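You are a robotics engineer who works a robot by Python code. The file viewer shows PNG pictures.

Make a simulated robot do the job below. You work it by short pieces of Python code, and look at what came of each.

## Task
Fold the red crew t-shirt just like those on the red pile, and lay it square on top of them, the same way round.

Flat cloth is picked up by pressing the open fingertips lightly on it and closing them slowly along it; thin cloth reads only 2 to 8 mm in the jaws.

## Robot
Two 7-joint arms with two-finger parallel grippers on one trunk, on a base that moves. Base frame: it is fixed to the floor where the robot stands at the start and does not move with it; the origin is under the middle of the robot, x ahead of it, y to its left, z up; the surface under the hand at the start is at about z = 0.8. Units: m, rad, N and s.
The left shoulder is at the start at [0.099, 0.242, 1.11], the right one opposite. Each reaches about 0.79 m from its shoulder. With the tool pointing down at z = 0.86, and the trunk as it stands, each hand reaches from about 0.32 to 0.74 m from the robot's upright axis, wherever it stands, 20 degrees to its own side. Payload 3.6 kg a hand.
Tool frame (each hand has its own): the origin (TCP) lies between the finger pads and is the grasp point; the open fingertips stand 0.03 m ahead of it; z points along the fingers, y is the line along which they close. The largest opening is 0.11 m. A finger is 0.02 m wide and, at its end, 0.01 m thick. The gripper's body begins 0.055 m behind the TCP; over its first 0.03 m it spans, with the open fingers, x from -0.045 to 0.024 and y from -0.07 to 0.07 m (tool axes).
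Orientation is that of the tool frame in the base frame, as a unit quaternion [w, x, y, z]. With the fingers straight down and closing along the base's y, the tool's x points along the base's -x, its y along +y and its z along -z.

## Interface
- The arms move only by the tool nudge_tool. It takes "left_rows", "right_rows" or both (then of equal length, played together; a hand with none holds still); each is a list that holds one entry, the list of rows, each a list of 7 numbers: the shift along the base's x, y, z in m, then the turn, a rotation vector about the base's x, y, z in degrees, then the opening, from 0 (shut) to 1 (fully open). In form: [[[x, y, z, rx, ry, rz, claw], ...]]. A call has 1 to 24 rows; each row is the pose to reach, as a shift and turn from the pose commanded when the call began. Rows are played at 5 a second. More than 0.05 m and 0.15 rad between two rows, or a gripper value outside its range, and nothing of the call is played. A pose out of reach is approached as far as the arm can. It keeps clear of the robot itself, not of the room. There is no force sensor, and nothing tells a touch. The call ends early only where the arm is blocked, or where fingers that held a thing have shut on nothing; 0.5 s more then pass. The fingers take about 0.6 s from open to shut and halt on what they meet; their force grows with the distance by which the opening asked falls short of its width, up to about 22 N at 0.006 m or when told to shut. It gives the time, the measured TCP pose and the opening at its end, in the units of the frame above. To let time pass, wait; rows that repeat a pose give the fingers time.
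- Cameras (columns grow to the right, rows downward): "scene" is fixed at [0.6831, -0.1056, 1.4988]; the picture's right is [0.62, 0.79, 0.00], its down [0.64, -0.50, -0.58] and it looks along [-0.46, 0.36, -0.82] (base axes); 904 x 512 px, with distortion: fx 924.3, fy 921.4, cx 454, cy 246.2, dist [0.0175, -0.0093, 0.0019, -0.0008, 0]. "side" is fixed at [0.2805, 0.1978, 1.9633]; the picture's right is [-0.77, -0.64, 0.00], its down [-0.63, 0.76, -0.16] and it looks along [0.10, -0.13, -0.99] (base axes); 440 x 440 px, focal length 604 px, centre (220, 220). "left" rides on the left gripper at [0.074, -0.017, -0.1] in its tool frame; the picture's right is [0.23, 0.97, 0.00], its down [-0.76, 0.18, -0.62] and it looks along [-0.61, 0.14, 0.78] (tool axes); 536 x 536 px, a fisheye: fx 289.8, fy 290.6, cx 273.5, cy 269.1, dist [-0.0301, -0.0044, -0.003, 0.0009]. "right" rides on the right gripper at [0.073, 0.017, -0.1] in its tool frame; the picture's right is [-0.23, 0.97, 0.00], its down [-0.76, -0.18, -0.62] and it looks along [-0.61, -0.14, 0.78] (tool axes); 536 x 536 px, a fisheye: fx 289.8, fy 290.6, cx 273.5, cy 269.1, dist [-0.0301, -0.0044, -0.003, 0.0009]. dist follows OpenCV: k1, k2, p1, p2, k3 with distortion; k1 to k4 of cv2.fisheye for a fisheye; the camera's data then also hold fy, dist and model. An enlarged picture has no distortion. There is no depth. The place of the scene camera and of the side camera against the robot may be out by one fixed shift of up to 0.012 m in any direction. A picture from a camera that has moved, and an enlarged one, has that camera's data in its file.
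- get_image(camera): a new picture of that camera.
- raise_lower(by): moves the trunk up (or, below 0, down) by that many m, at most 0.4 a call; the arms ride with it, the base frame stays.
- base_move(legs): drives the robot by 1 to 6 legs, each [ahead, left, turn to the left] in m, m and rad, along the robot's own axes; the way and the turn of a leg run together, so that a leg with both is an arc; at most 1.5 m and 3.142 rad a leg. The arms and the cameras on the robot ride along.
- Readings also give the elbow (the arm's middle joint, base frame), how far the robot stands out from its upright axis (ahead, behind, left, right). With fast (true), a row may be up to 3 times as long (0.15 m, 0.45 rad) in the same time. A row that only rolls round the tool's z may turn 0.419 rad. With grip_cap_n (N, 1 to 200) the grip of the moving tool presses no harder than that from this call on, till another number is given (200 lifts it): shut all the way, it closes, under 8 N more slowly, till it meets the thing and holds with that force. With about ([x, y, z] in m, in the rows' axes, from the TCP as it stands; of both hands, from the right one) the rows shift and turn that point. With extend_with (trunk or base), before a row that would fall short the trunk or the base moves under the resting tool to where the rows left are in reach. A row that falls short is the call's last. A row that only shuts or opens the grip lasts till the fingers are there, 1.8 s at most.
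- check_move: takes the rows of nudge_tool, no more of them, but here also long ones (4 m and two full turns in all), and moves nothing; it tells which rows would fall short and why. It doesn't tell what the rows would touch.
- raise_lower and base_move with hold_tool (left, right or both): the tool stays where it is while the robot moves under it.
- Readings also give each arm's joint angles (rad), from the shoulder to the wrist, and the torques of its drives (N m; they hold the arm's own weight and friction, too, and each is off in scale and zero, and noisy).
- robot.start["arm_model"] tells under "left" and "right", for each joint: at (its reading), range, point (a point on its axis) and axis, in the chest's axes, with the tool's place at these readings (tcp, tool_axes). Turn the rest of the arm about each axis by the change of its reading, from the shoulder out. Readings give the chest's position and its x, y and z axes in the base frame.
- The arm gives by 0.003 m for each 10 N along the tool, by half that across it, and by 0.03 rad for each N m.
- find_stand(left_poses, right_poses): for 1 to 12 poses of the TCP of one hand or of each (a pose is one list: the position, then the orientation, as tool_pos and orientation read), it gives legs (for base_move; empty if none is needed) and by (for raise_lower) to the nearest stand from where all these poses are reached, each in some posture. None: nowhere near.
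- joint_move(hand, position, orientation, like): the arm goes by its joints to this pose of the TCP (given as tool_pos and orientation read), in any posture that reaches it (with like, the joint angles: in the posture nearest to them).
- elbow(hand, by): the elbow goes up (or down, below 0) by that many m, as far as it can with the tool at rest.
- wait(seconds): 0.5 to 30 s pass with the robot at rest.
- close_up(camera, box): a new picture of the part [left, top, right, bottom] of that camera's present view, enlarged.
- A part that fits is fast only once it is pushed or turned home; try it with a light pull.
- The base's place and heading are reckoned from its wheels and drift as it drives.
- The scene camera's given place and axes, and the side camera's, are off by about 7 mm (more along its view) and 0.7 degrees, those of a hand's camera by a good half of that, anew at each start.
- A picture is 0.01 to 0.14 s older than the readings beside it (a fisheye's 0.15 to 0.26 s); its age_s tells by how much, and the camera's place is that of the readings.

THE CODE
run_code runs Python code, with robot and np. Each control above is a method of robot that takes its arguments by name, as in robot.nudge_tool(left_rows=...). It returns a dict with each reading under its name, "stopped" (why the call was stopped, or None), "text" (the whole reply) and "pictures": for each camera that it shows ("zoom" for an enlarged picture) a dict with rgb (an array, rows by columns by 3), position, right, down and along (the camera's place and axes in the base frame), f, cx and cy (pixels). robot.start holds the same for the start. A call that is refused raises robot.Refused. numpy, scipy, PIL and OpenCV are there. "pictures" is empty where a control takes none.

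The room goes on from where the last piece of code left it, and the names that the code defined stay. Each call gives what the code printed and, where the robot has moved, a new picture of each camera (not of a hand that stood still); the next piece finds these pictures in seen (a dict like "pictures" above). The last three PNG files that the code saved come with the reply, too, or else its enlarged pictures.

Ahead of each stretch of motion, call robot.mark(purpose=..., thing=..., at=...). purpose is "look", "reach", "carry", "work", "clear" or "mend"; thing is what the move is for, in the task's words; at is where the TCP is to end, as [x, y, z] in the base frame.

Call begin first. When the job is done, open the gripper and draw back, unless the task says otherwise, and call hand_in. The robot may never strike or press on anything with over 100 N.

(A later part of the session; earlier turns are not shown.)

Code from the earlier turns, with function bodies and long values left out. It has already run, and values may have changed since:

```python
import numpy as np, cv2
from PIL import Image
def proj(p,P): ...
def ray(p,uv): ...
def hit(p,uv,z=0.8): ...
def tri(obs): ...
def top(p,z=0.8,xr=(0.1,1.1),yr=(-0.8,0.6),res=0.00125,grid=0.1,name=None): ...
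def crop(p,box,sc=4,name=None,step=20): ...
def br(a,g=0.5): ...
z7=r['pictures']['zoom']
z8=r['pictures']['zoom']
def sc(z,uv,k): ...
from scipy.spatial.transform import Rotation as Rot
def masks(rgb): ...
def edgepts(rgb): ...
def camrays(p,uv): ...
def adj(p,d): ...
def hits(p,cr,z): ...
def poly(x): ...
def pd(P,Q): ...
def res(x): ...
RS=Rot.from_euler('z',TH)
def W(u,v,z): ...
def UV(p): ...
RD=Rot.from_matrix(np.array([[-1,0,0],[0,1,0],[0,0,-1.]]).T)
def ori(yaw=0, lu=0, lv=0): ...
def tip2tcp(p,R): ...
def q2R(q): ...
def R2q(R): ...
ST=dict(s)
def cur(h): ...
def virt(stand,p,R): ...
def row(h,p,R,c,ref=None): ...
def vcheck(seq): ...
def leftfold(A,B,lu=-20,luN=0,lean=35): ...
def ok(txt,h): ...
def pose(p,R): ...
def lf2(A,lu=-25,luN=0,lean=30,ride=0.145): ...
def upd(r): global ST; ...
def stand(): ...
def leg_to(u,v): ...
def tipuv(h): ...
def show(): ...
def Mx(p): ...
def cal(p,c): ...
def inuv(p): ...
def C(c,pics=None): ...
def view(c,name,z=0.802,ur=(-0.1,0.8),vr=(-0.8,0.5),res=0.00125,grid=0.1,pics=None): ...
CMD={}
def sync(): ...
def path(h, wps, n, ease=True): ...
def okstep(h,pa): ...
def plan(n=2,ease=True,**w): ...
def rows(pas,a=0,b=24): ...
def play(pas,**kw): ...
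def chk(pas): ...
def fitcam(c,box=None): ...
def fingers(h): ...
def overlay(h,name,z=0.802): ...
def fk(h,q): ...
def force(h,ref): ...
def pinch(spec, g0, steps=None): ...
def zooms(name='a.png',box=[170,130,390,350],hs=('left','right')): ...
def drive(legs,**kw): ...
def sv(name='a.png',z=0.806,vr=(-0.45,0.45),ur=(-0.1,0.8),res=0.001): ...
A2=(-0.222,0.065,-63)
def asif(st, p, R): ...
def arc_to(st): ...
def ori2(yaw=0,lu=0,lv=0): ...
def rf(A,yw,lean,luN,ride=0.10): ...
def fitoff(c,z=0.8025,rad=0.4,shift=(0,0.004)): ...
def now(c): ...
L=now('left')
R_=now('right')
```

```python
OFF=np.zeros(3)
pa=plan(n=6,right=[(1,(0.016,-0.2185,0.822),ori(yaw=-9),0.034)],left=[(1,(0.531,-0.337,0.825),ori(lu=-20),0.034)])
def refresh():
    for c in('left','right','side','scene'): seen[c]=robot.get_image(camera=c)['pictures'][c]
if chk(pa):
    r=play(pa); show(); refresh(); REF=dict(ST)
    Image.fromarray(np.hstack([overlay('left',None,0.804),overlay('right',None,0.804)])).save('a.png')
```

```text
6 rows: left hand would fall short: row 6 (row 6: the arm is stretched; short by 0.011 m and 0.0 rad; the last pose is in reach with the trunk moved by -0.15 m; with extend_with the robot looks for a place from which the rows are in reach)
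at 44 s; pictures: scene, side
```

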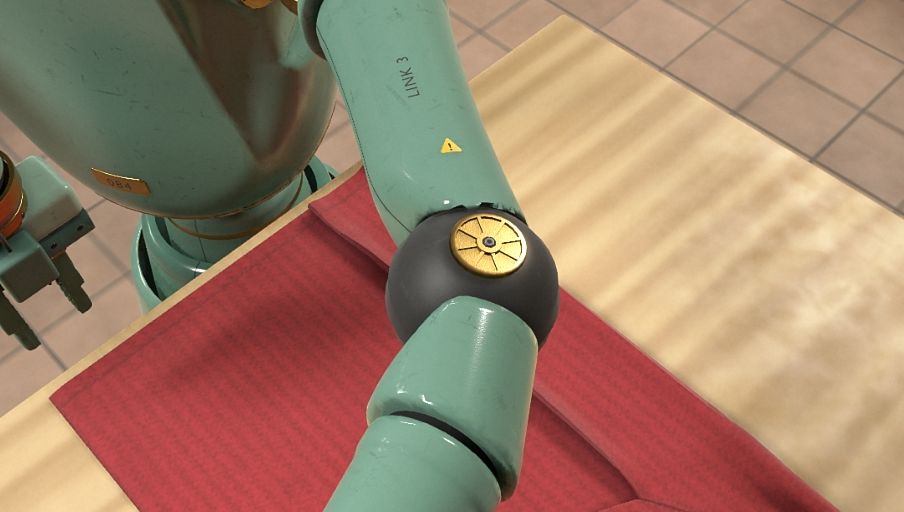

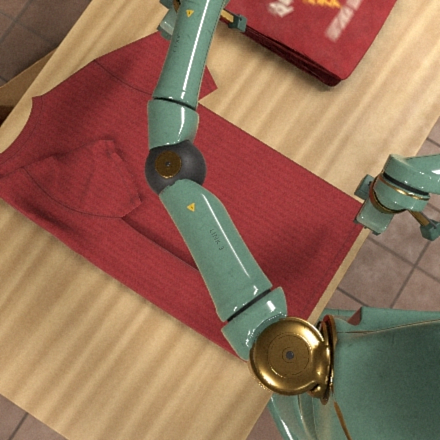

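```python
def orit(yaw=0,tilt=0,roll=0):
    # yaw first, then tilt about the hand's own closing line, roll about the other horizontal
    return RS*Rot.from_euler('z',yaw,degrees=True)*Rot.from_euler('x',-roll,degrees=True)*Rot.from_euler('y',tilt,degrees=True)*RD
for tl in(-24,-27,-30):
    print(tl,end=' ');g=chk(plan(n=6,right=[(1,(0.016,-0.2185,0.80),ori(yaw=-9),0.034)],left=[(1,(0.535,-0.34,0.80),orit(-12,tl),0.034)]))
    if g: break
RF=orit(-12,tl)
pa=plan(n=6,right=[(1,(0.016,-0.2185,0.822),ori(yaw=-9),0.034)],left=[(1,(0.534,-0.338,0.826),RF,0.034)])
def refresh():
    for c in('left','right','side','scene'): seen[c]=robot.get_image(camera=c)['pictures'][c]
if g and chk(pa):
    r=play(pa); show(); refresh(); REF=dict(ST)
    Image.fromarray(np.hstack([overlay('left',None,0.804),overlay('right',None,0.804)])).save('a.png')
```

```text
-24 6 rows: every row is in reach
6 rows: every row is in reach
stand [ -0.222   0.068 -61.569] t 45.7 chest [-0.0365, 0.0477, 1.1131]
left tip [ 0.5343 -0.3374  0.8262] open 0.0343 q [1.581, 0.559, -1.34, 0.606, 1.454, -1.466, 1.389] tau [18.28, 2.47, 3.88, 0.51, -0.16, 0.09, -0.05]
right tip [ 0.0156 -0.2187  0.8216] open 0.034 q [1.676, -0.002, -1.682, 1.805, -2.276, 1.805, -2.801] tau [12.26, -0.36, 6.0, 0.54, -0.02, -0.02, 0.03]
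at 46 s; pictures: scene, right, left, side, a.png
```

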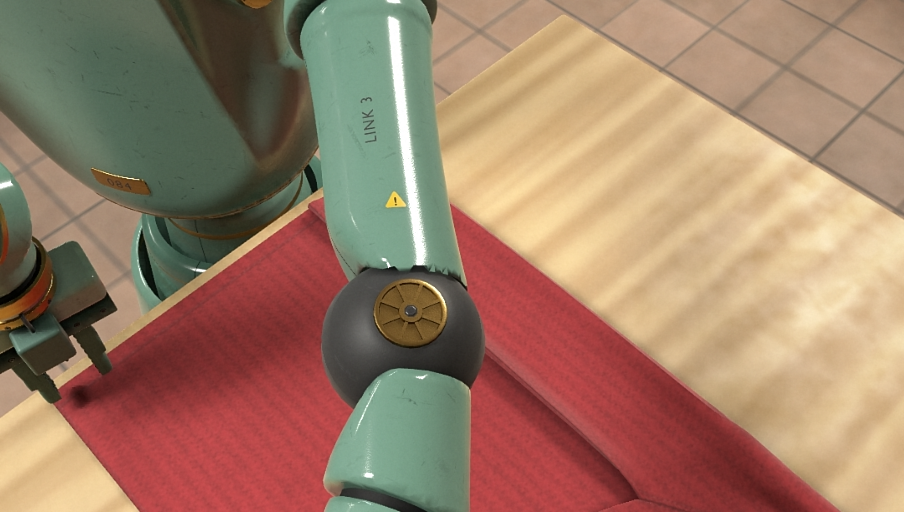

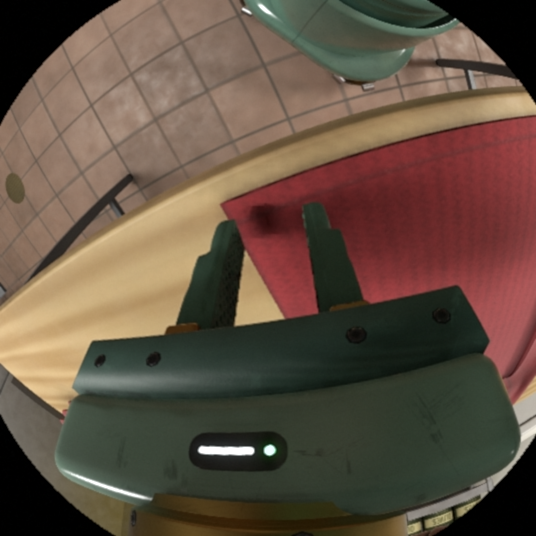

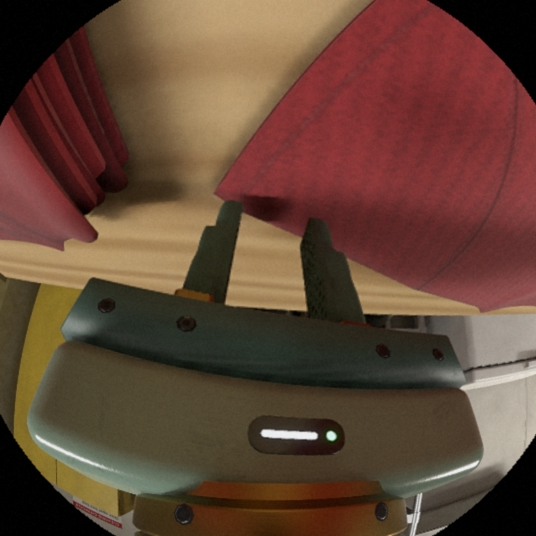

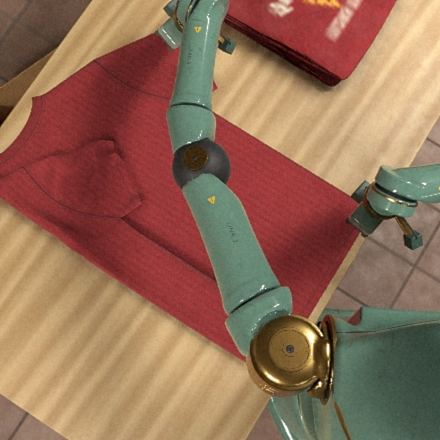

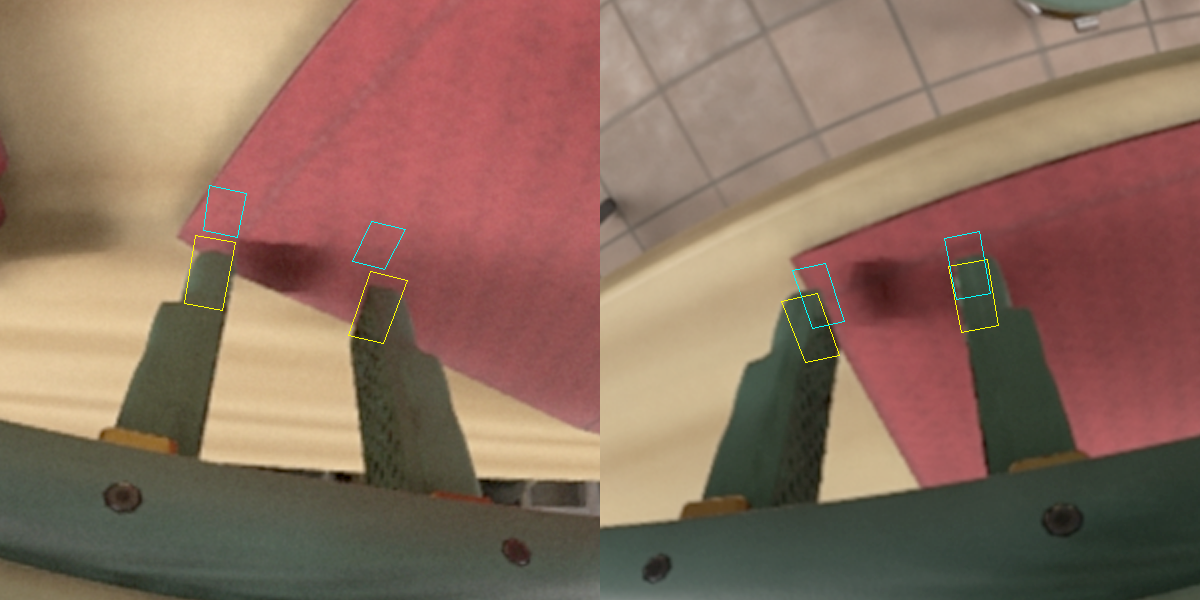

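```python
pa=plan(n=3,right=[(1,(0.018,-0.218,0.802),ori(yaw=-9),0.034)],left=[(1,(0.533,-0.338,0.805),RF,0.034)])
r=play(pa); show(); F=[force(h,REF) for h in('left','right')]; print(F)
dz={h:tipuv(h)[2]-(CMD[h][0]+0.03*CMD[h][1].apply([0,0,1]))[2] for h in('left','right')}; print(dz)
if min(dz.values())>0.0012 and max(dz.values())<0.005:
    r=pinch({'left':(0.003,0.014,0),'right':(0.002,0.014,0)},0.034); show(); zooms()
```

```text
left off by [0.0001 0.0003 0.0069]
stand [ -0.222   0.068 -61.569] t 47.4 chest [-0.0377, 0.0486, 1.1137]
left tip [ 0.5333 -0.338   0.812 ] open 0.0342 q [1.555, 0.545, -1.337, 0.579, 1.429, -1.415, 1.374] tau [10.5, 1.15, 1.96, 0.17, 0.71, 0.1, -0.15]
right tip [ 0.0173 -0.2176  0.8025] open 0.034 q [1.642, -0.01, -1.714, 1.777, -2.295, 1.768, -2.796] tau [12.06, -0.22, 5.74, 0.23, 0.02, -0.06, 0.03]
[array([-0.6,  1.3, 13.2]), array([-0.1, -0. ,  1. ])]
{'left': np.float64(0.006983775140999682), 'right': np.float64(0.0005001199608926088)}
at 48 s; pictures: scene, right, left, side
```

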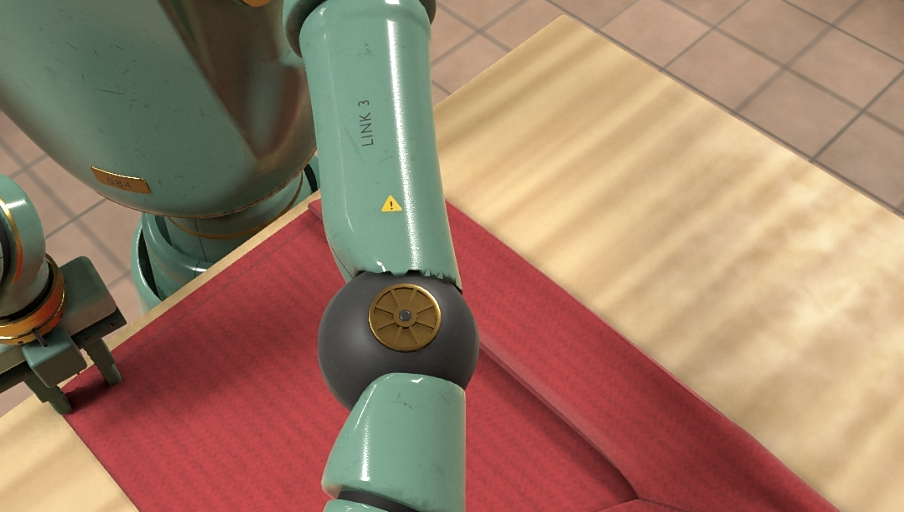

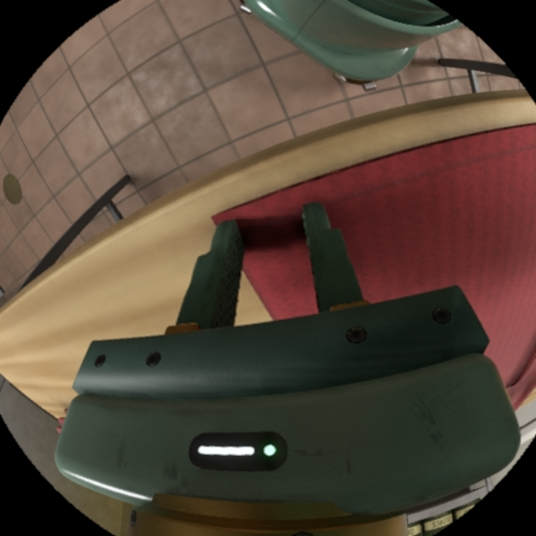

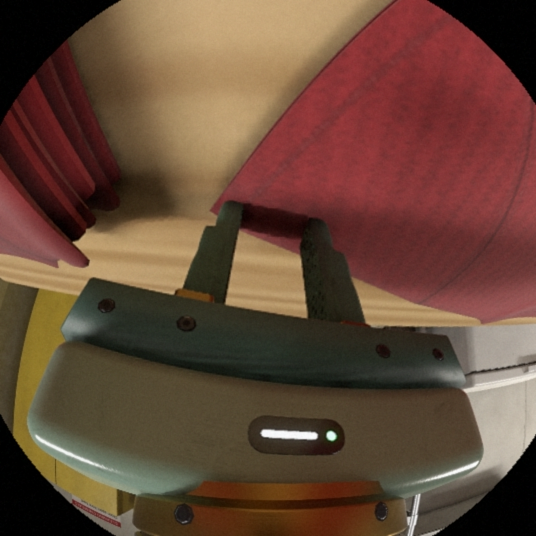

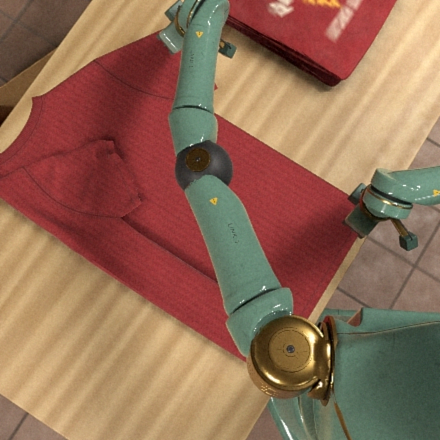

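```python
def pinch(spec,g0,pre=None,**kw):
    gs=([g0] if pre else [])+list(np.linspace(g0,0.012,int(round((g0-0.012)/0.0055))+1)[1:])+[0.006,0,0]
    pas={}
    for h,d in spec.items():
        p0,R0=CMD[h]; p0=p0+np.array([0,0,(pre or {}).get(h,0)])
        pas[h]=[(p0+RS.apply(np.array(d))*min(1,(g0-g)/(g0-0.004)),R0,float(g/0.11)) for g in gs]
    return play(pas,**kw)
r=pinch({'left':(0.003,0.0145,0),'right':(0.002,0.0145,0)},0.034,pre={'left':0.004,'right':-0.002}); show(); print([force(h,REF) for h in('left','right')]); zooms()
```

```text
stand [ -0.222   0.068 -61.569] t 49.3 chest [-0.0368, 0.048, 1.1134]
left tip [ 0.5356 -0.3244  0.8118] open 0.0036 q [1.538, 0.621, -1.332, 0.702, 1.436, -1.447, 1.419] tau [13.98, 3.9, 3.41, -0.12, -0.08, -0.26, -0.06]
right tip [ 0.0202 -0.2048  0.8017] open 0.0045 q [1.639, -0.044, -1.719, 1.778, -2.304, 1.772, -2.759] tau [10.94, -2.14, 4.81, 1.1, 0.14, 0.04, 0.11]
[array([-1.1, -1.4,  5.7]), array([ 0.2, -1.7,  3.6])]
at 49 s; pictures: scene, right, left, side, a.png
```

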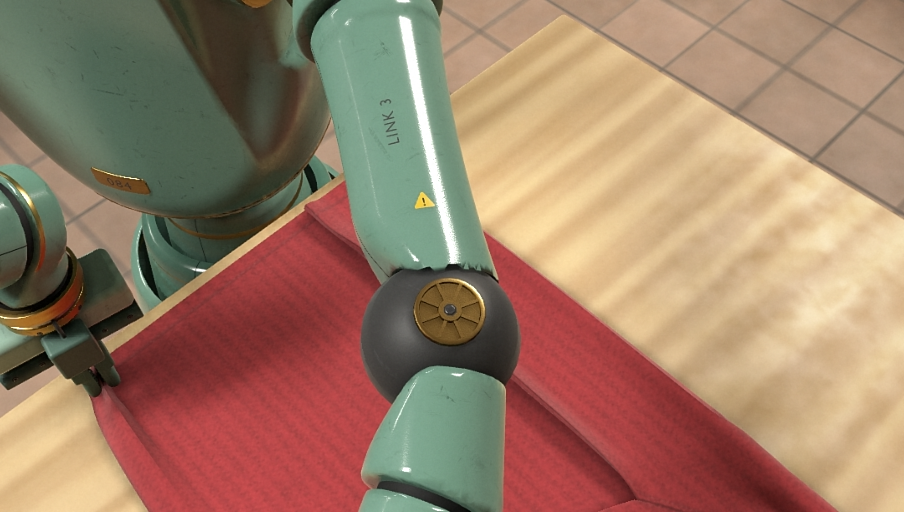

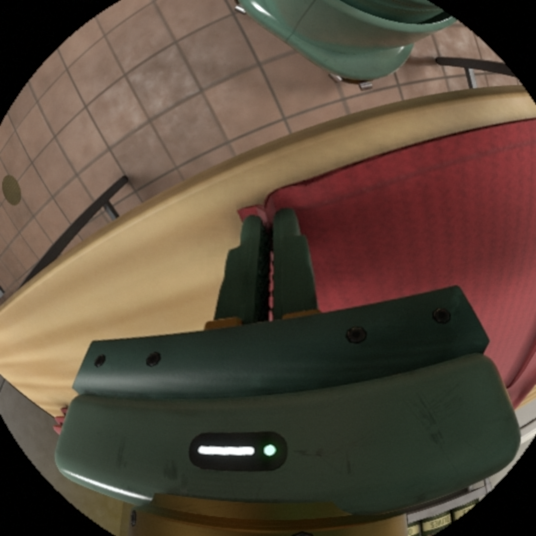

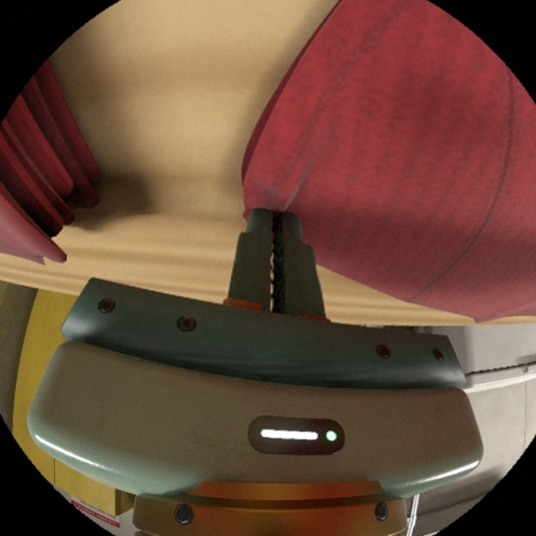

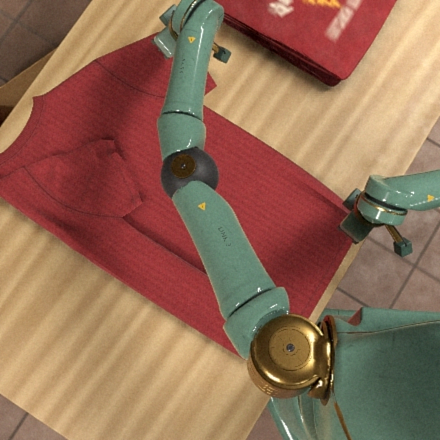

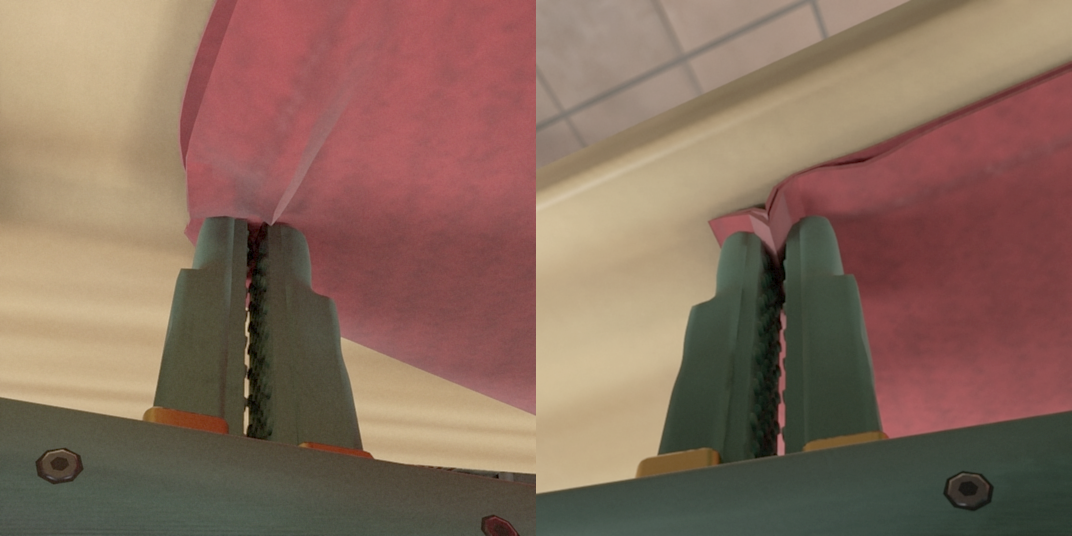

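```python
robot.mark(purpose='work',thing='right side of the red t-shirt, folded in',at=[float(a) for a in W(0.02,-0.087,0.845)])
pa=plan(n=8,right=[(1,(0.02,-0.192,0.826),ori(yaw=-9,lv=8),0)],
        left=[(0.5,(0.534,-0.288,0.90),orit(-8,-22,6),0),(1,(0.532,-0.195,0.962),orit(0,-18,15),0)])
if chk(pa):
    r=play(pa); show()
    if min(ST['left_opening'],ST['right_opening'])>0.002 and not r['stopped']:
        st=stand(); r=drive([leg_to(st[0],st[1]+0.10)]); show(); sv()
```

```text
8 rows: every row is in reach
stand [ -0.222   0.068 -61.569] t 52.1 chest [-0.0362, 0.0479, 1.113]
left tip [ 0.532  -0.1942  0.9616] open 0.0027 q [1.674, 1.223, -1.223, 1.422, 1.815, -1.751, 1.822] tau [11.88, 2.01, 7.23, -0.31, -0.17, 0.24, -0.11]
right tip [ 0.0198 -0.1916  0.8258] open 0.0045 q [1.77, -0.143, -1.761, 1.826, -2.297, 1.819, -2.641] tau [10.31, -0.64, 5.53, 0.24, -0.11, 0.13, 0.04]
stand [ -0.225   0.165 -61.454] t 53.8 chest [-0.0489, 0.1473, 1.1132]
left tip [ 0.5307 -0.0952  0.9629] open 0.0027 q [1.676, 1.222, -1.223, 1.421, 1.815, -1.754, 1.822] tau [11.44, 2.64, 7.27, 0.0, -0.17, 0.35, -0.1]
right tip [ 0.0186 -0.092   0.8259] open 0.0045 q [1.77, -0.143, -1.761, 1.824, -2.295, 1.819, -2.642] tau [10.53, -0.42, 5.62, -0.01, -0.15, 0.07, 0.08]
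at 54 s; pictures: scene, right, left, side, a.png
```

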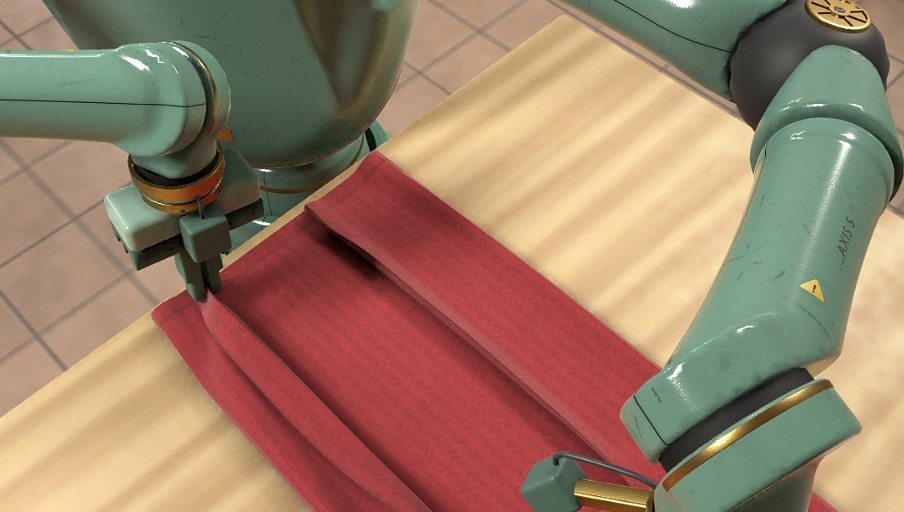

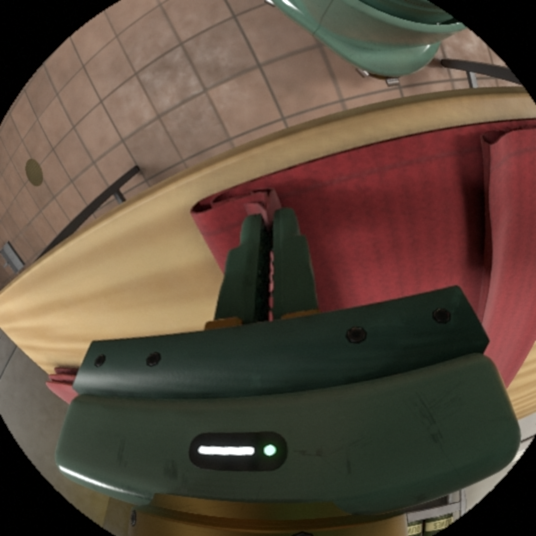

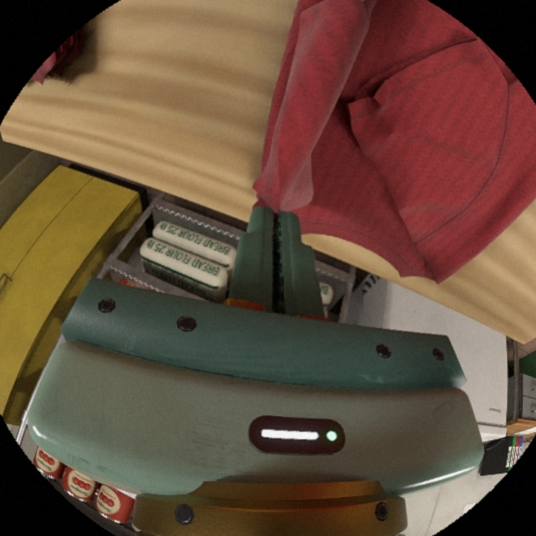

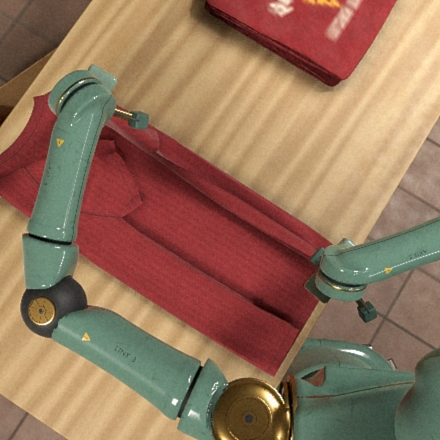

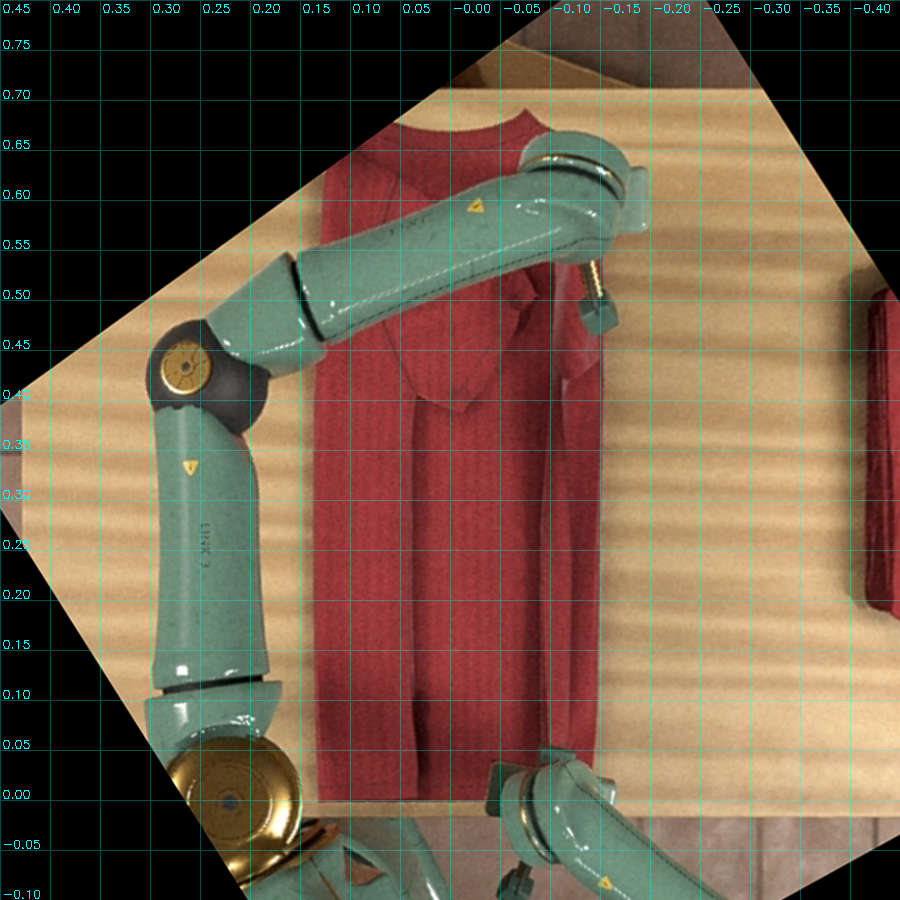

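```python
for lean,lu,yw in[(22,6,-12),(18,4,-12),(15,3,-14)]:
    pa=plan(n=8,right=[(1,(0.019,-0.086,0.818),ori(yaw=yw,lv=lean,lu=lu),0)],
        left=[(0.5,(0.532,-0.008,0.912),orit(3,-14,30),0),(1,(0.531,0.031,0.837),orit(5,-10,42),0)])
    if chk(pa):
        r=play(pa); show(); sv(); break
```

```text
8 rows: every row is in reach
stand [ -0.225   0.165 -61.454] t 56.2 chest [-0.0488, 0.1469, 1.1131]
left tip [0.5315 0.0308 0.8365] open 0.0025 q [1.354, 1.733, -1.571, 1.606, 2.225, -0.517, 0.869] tau [4.51, 7.24, 7.54, -1.45, 0.15, 0.5, -0.05]
right tip [ 0.019  -0.0863  0.8178] open 0.0043 q [1.855, -0.372, -1.887, 1.702, -2.323, 1.965, -2.546] tau [9.85, 0.42, 5.3, -0.04, -0.13, 0.26, 0.1]
at 56 s; pictures: scene, right, left, side, a.png
```

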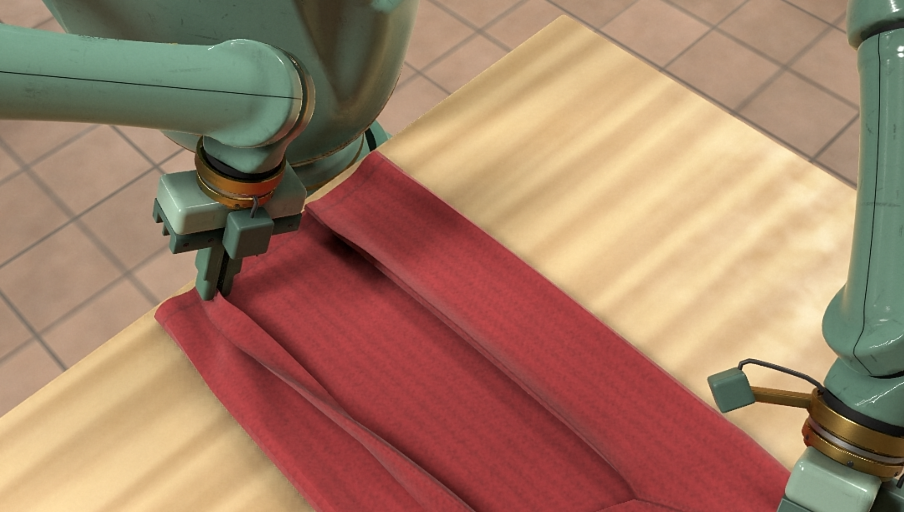

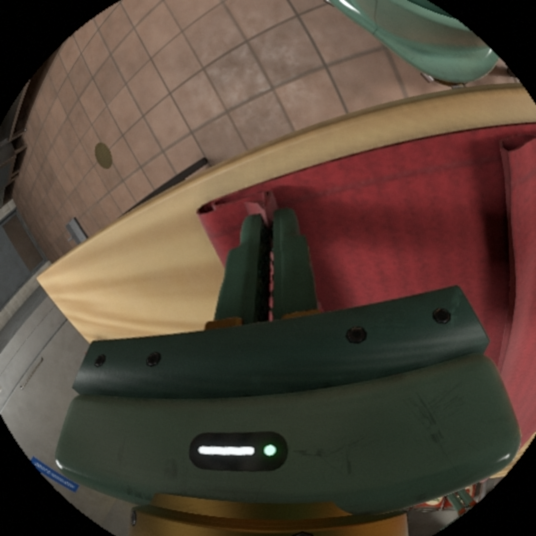

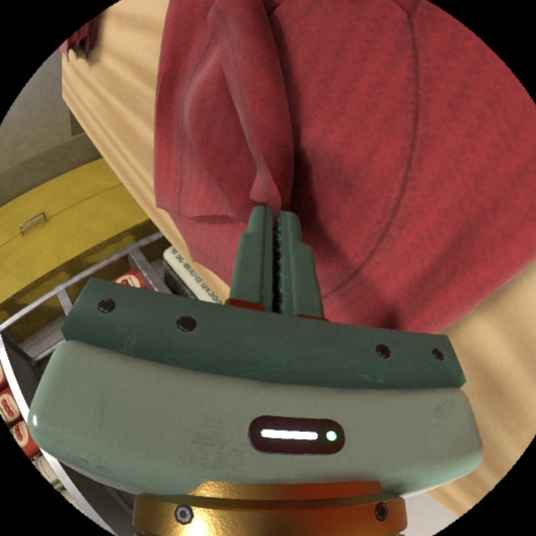

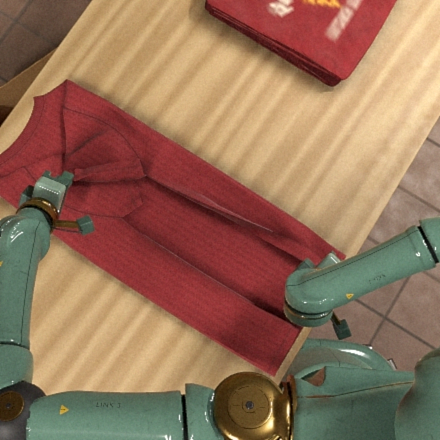

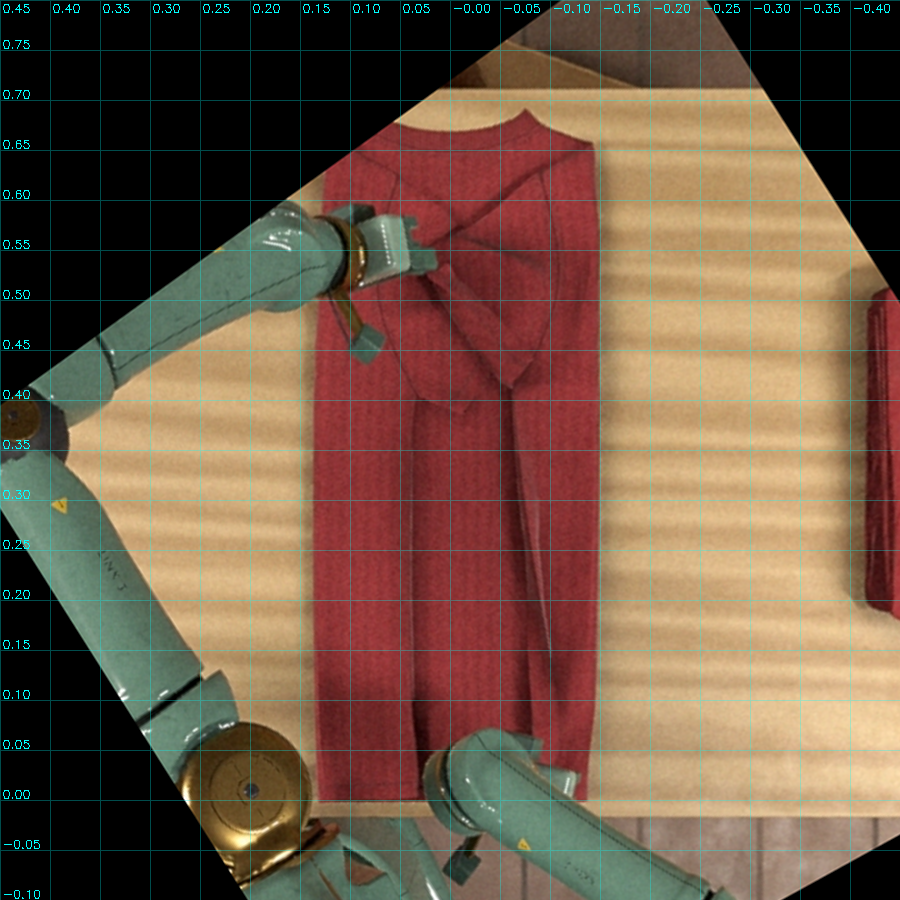

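```python
robot.mark(purpose='work',thing='right cuff and side edge of the red t-shirt, smoothed flat',at=[float(a) for a in W(0.03,0.0,0.845)])
pa=plan(n=14,ease=False,right=[(0.22,(0.019,-0.086,0.822),ori(yaw=-12,lv=14,lu=6),0.03),(0.45,(0.024,-0.09,0.8125),ori(yaw=-12,lv=2,lu=6),0.045),(0.7,(0.026,-0.04,0.810),ori(yaw=-14,lv=-3,lu=9),0.035),(0.88,(0.026,-0.005,0.810),ori(yaw=-16,lv=-5,lu=10),0.025),(1,(0.03,0.0,0.835),ori(yaw=-18,lv=-5,lu=10),0.025)],
        left=[(0.22,(0.531,0.036,0.839),orit(5,-10,40),0.026),(0.45,(0.53,0.04,0.875),orit(0,-7,25),0.055),(0.8,(0.522,-0.07,0.872),orit(-12,0,3),0.10),(1,(0.521,-0.082,0.84),orit(-14,0,0),0.10)])
if chk(pa):
    r=play(pa); show(); sv()
```

```text
14 rows: every row is in reach
stand [ -0.225   0.165 -61.454] t 59.5 chest [-0.0487, 0.1471, 1.1135]
left tip [ 0.5215 -0.0822  0.8395] open 0.0985 q [1.569, 0.986, -1.33, 0.935, 2.032, -1.864, 1.351] tau [14.07, 3.98, 5.66, 0.29, 0.14, 0.01, -0.07]
right tip [2.990e-02 3.000e-04 8.354e-01] open 0.0262 q [1.656, -0.337, -1.662, 1.595, -2.131, 1.918, -2.587] tau [10.04, -0.81, 6.12, 0.62, 0.2, 0.16, 0.1]
at 59 s; pictures: scene, right, left, side, a.png
```

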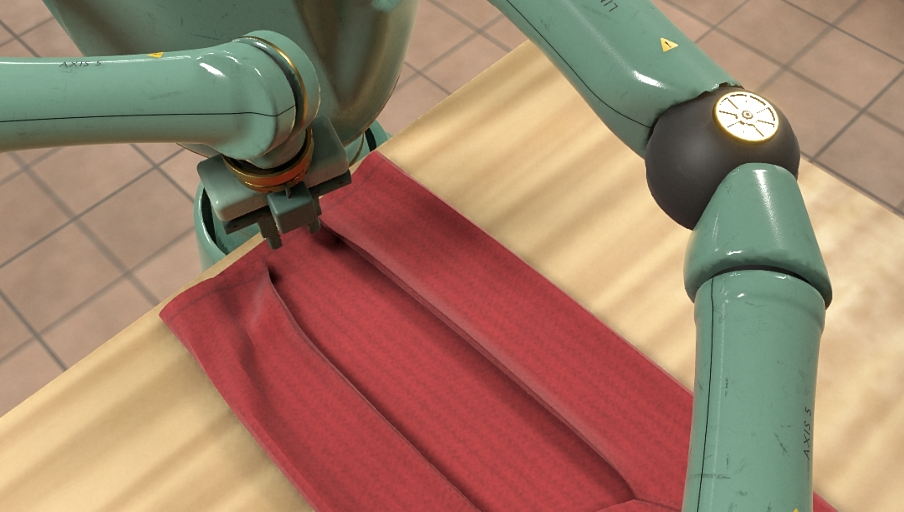

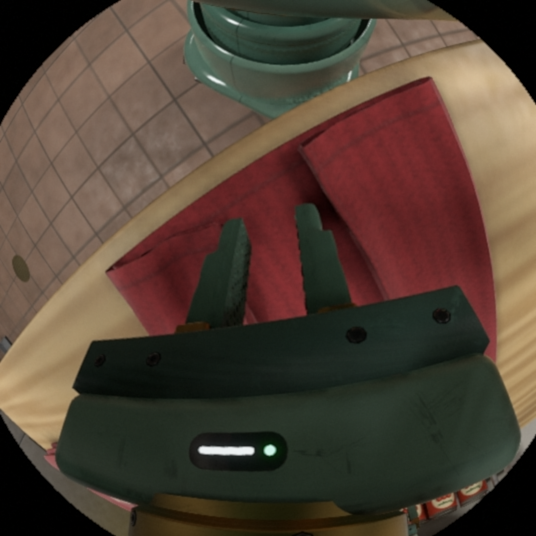

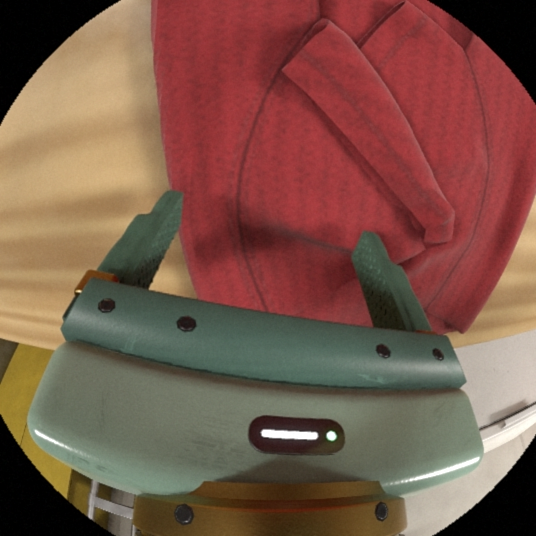

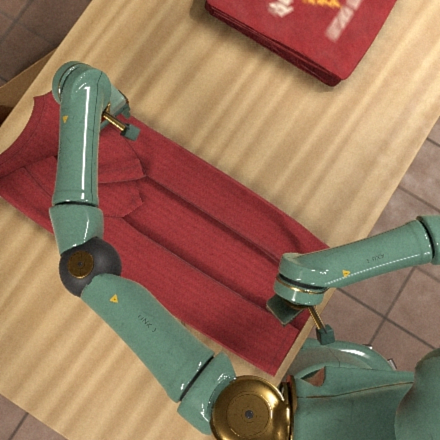

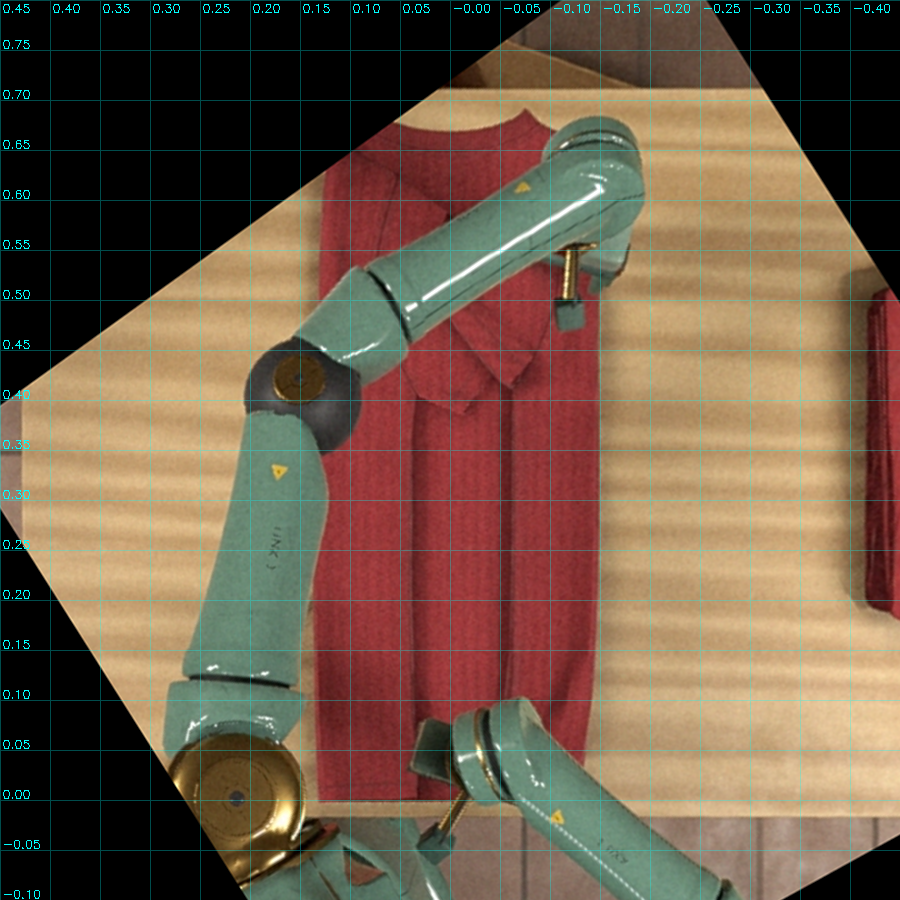

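```python
L=now('left')
print([hit(L,uv,0.825).round(3) for uv in[(283,69),(350,150),(425,240),(325,20),(400,110),(455,215)]])
print(fingers('left')[0].mean(0),fingers('left')[1].mean(0))
pb=plan(n=14,left=[(0.15,(0.523,-0.078,0.823),orit(-14,0,0),0.10),(0.4,(0.508,-0.02,0.8215),orit(-14,0,0),0.10),(0.8,(0.46,0.075,0.821),orit(-12,0,0),0.10),(1,(0.44,0.10,0.87),orit(-10,0,0),0.10)])
if chk(pb):
    r=play(pb); show(); sv()
```

```text
[array([ 0.446, -0.076,  0.825]), array([ 0.487, -0.042,  0.825]), array([0.541, 0.017, 0.825]), array([ 0.418, -0.057,  0.825]), array([ 0.462, -0.016,  0.825]), array([0.521, 0.036, 0.825])]
[ 0.50824514 -0.13476418  0.83960133] [ 0.53484188 -0.02957472  0.83939891]
14 rows: every row is in reach
stand [ -0.225   0.165 -61.454] t 62.8 chest [-0.0488, 0.1471, 1.1135]
left tip [0.4396 0.0996 0.8699] open 0.0985 q [1.365, 1.702, -1.251, 1.812, 2.138, -1.751, 1.552] tau [4.7, 6.46, 7.39, -1.2, 0.14, 0.01, -0.09]
right tip [ 3.00e-02 -1.00e-04  8.35e-01] open 0.0262 q [1.656, -0.337, -1.663, 1.593, -2.131, 1.916, -2.588] tau [9.68, -1.88, 5.86, 0.5, 0.14, 0.14, 0.08]
at 63 s; pictures: scene, left, side, a.png
```

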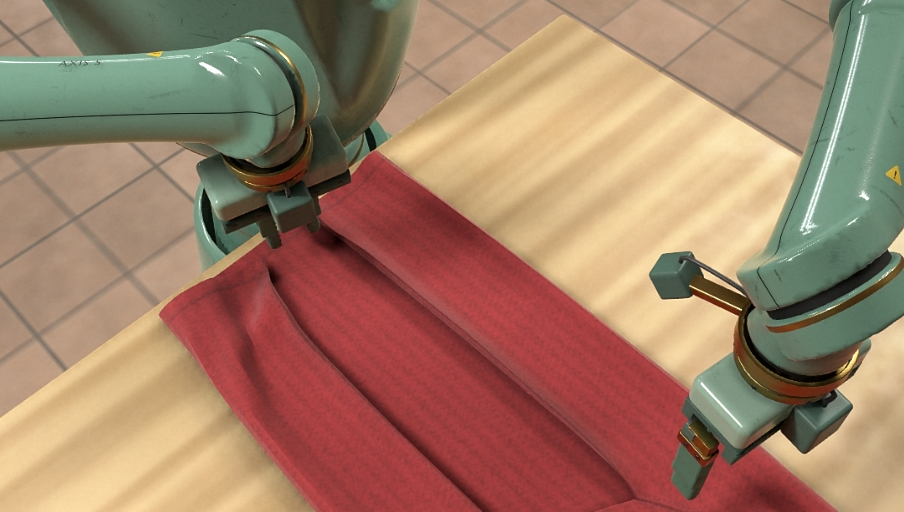

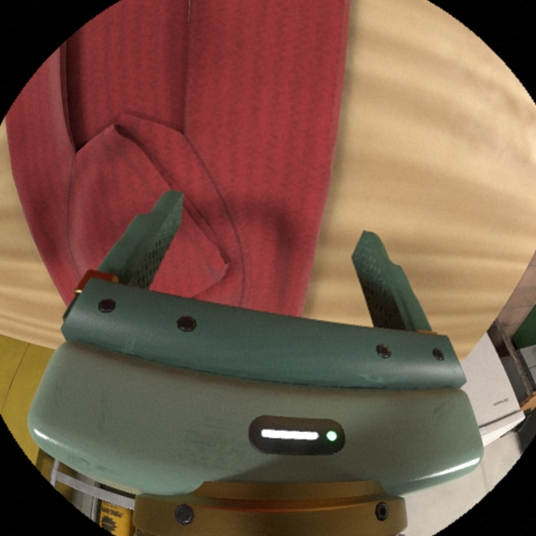

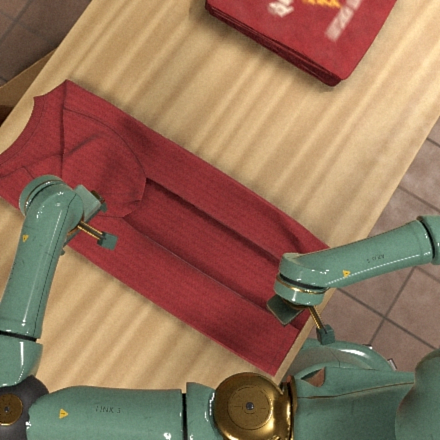

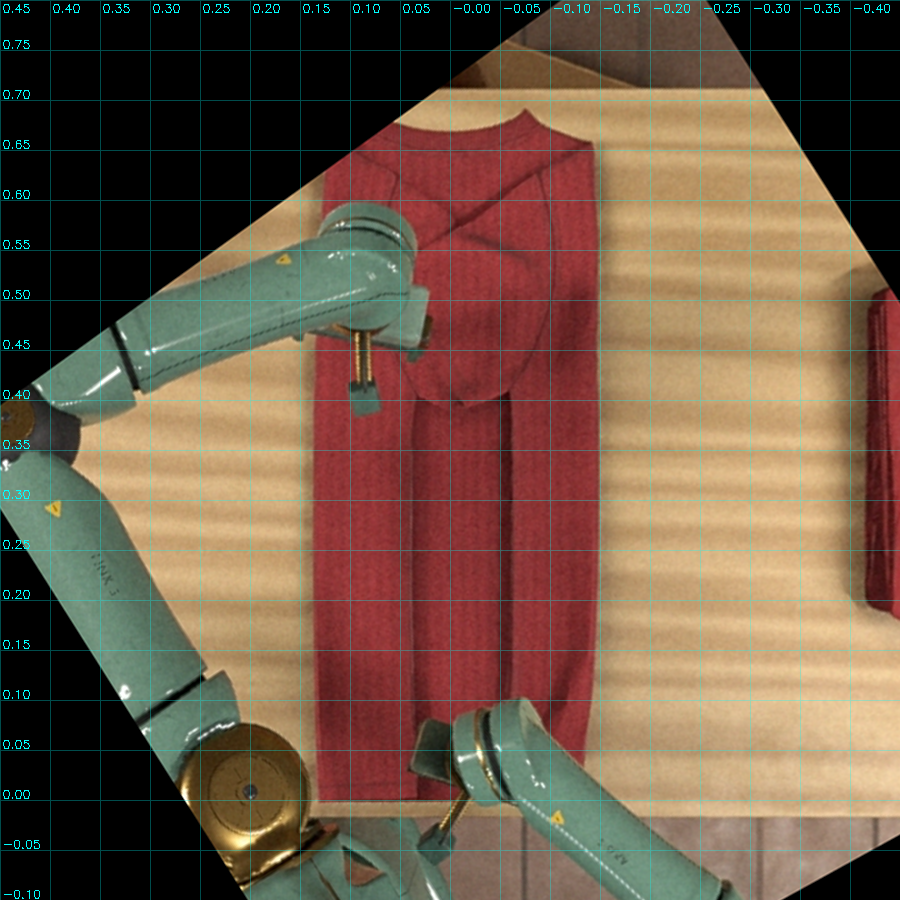

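```python
def oy(yaw,lu=0,lv=0): return ori(yaw=yaw,lu=lu,lv=lv)
def two(u,z,R,vl=0.105,vr=-0.105,Rr=None): return dict(left=((u,vl,z),R),right=((u,vr,z),R if Rr is None else Rr))
H=(-0.5,0,0); H2=(-0.2,0,0)
seq=[(H,two(0.03,0.92,oy(-30),0.2,-0.12)),(H,two(0.03,0.88,oy(-90))),(H,two(0.03,0.80,oy(-90))),(H,two(-0.17,1.0,oy(-90,lu=0))),(H,two(-0.10,1.055,oy(-90,lu=5))),
 (H2,two(0.30,0.96,oy(-90,lu=20))),(H2,two(0.36,0.84,oy(-90,lu=35))),(H2,two(0.43,0.825,oy(-90,lu=0)))]
print(vcheck(seq)['text'])
def crossed(st,u,z,lu=-10,d=0.105,lvN=0,lvF=0): return (st,dict(left=((u,-d,z),oy(90,lu=lu,lv=lvN)),right=((u,d,z),oy(90,lu=lu,lv=lvF))))
for st in[(-0.22,-0.44,60),(-0.22,-0.44,70),(-0.22,-0.44,80),(-0.22,-0.48,70),(-0.22,-0.48,80),(-0.22,-0.40,70)]:
    h=np.radians(st[2]); f=np.array([np.cos(h),np.sin(h)]); l=np.array([-f[1],f[0]]); b=np.array(st[:2])
    pre=(st,dict(left=(tuple(b+0.42*f+0.15*l)+(0.92,),oy(st[2])),right=(tuple(b+0.55*f-0.2*l)+(0.92,),oy(st[2]))))
    print(st,vcheck([pre,crossed(st,0.06,0.88),crossed(st,0.06,0.80),crossed(st,0.1,0.95,lu=-5)])['text'])
```

```text
left hand would fall short: row 7 (row 7: the arm is stretched; short by 0.01 m and 0.017 rad; another posture of the arm reaches the last pose; with extend_with the robot looks for a place from which the rows are in reach)
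right hand would fall short: row 7 (row 7: the arm is stretched; short by 0.008 m and 0.017 rad; another posture of the arm reaches the last pose; with extend_with the robot looks for a place from which the rows are in reach)
(-0.22, -0.44, 60) left hand would fall short: row 4 (row 4: the arm would meet the other arm; short by 0.065 m and 0.035 rad; the last pose is in reach with the trunk moved by -0.15 m; with extend_with the robot looks for a place from which the rows are in reach)
right hand would fall short: row 2, 3, 4 (row 2: joint 7 at its end (1 is at the shoulder); short by 0.061 m and 0.14 rad; another posture of the arm reaches the last pose; with extend_with the robot looks for a place from which the rows are in reach)
(-0.22, -0.44, 70) left hand would fall short: row 4 (row 4: the arm would meet the other arm; short by 0.053 m and 0.017 rad; the last pose is in reach with the trunk moved by -0.15 m; with extend_with the robot looks for a place from which the rows are in reach)
right hand would fall short: row 4 (row 4: joint 7 at its end (1 is at the shoulder); short by 0.097 m and 0.07 rad; another posture of the arm reaches the last pose; with extend_with the robot looks for a place from which the rows are in reach)
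(-0.22, -0.44, 80) left hand would fall short: row 4 (row 4: joint 2 at its end (1 is at the shoulder); short by 0.11 m and 0.07 rad; no clear posture reaches the last pose from here; it does with the base -0.071 m ahead and -0.071 to the left and the trunk moved by -0.15; with extend_with the robot looks for a place from which the rows are in reach)
right hand would fall short: row 4 (row 4: joint 7 at its end (1 is at the shoulder); short by 0.023 m and 0.017 rad; another posture of the arm reaches the last pose; with extend_with the robot looks for a place from which the rows are in reach)
(-0.22, -0.48, 70) left hand would fall short: row 4 (row 4: the arm would meet the other arm; short by 0.068 m and 0.035 rad; the last pose is in reach with the trunk moved by -0.15 m; with extend_with the robot looks for a place from which the rows are in reach)
right hand would fall short: row 2, 3, 4 (row 2: joint 7 at its end (1 is at the shoulder); short by 0.048 m and 0.105 rad; another posture of the arm reaches the last pose; with extend_with the robot looks for a place from which the rows are in reach)
(-0.22, -0.48, 80) left hand would fall short: row 4 (row 4: joint 2 at its end (1 is at the shoulder); short by 0.1 m and 0.07 rad; no clear posture reaches the last pose from here; it does with the base 0.0 m ahead and -0.1 to the left and the trunk moved by -0.15; it does with the tool turned by [0.0, 0.524, -0.035] rad about the base axes; with extend_with the robot looks for a place from which the rows are in reach)
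right hand would fall short: row 4 (row 4: joint 7 at its end (1 is at the shoulder); short by 0.092 m and 0.07 rad; another posture of the arm reaches the last pose; with extend_with the robot looks for a place from which the rows are in reach)
(-0.22, -0.4, 70) right hand would fall short: row 4 (row 4: joint 7 at its end (1 is at the shoulder); short by 0.024 m and 0.017 rad; another posture of the arm reaches the last pose; with extend_with the robot looks for a place from which the rows are in reach)
at 63 s; pictures: scene, side
```

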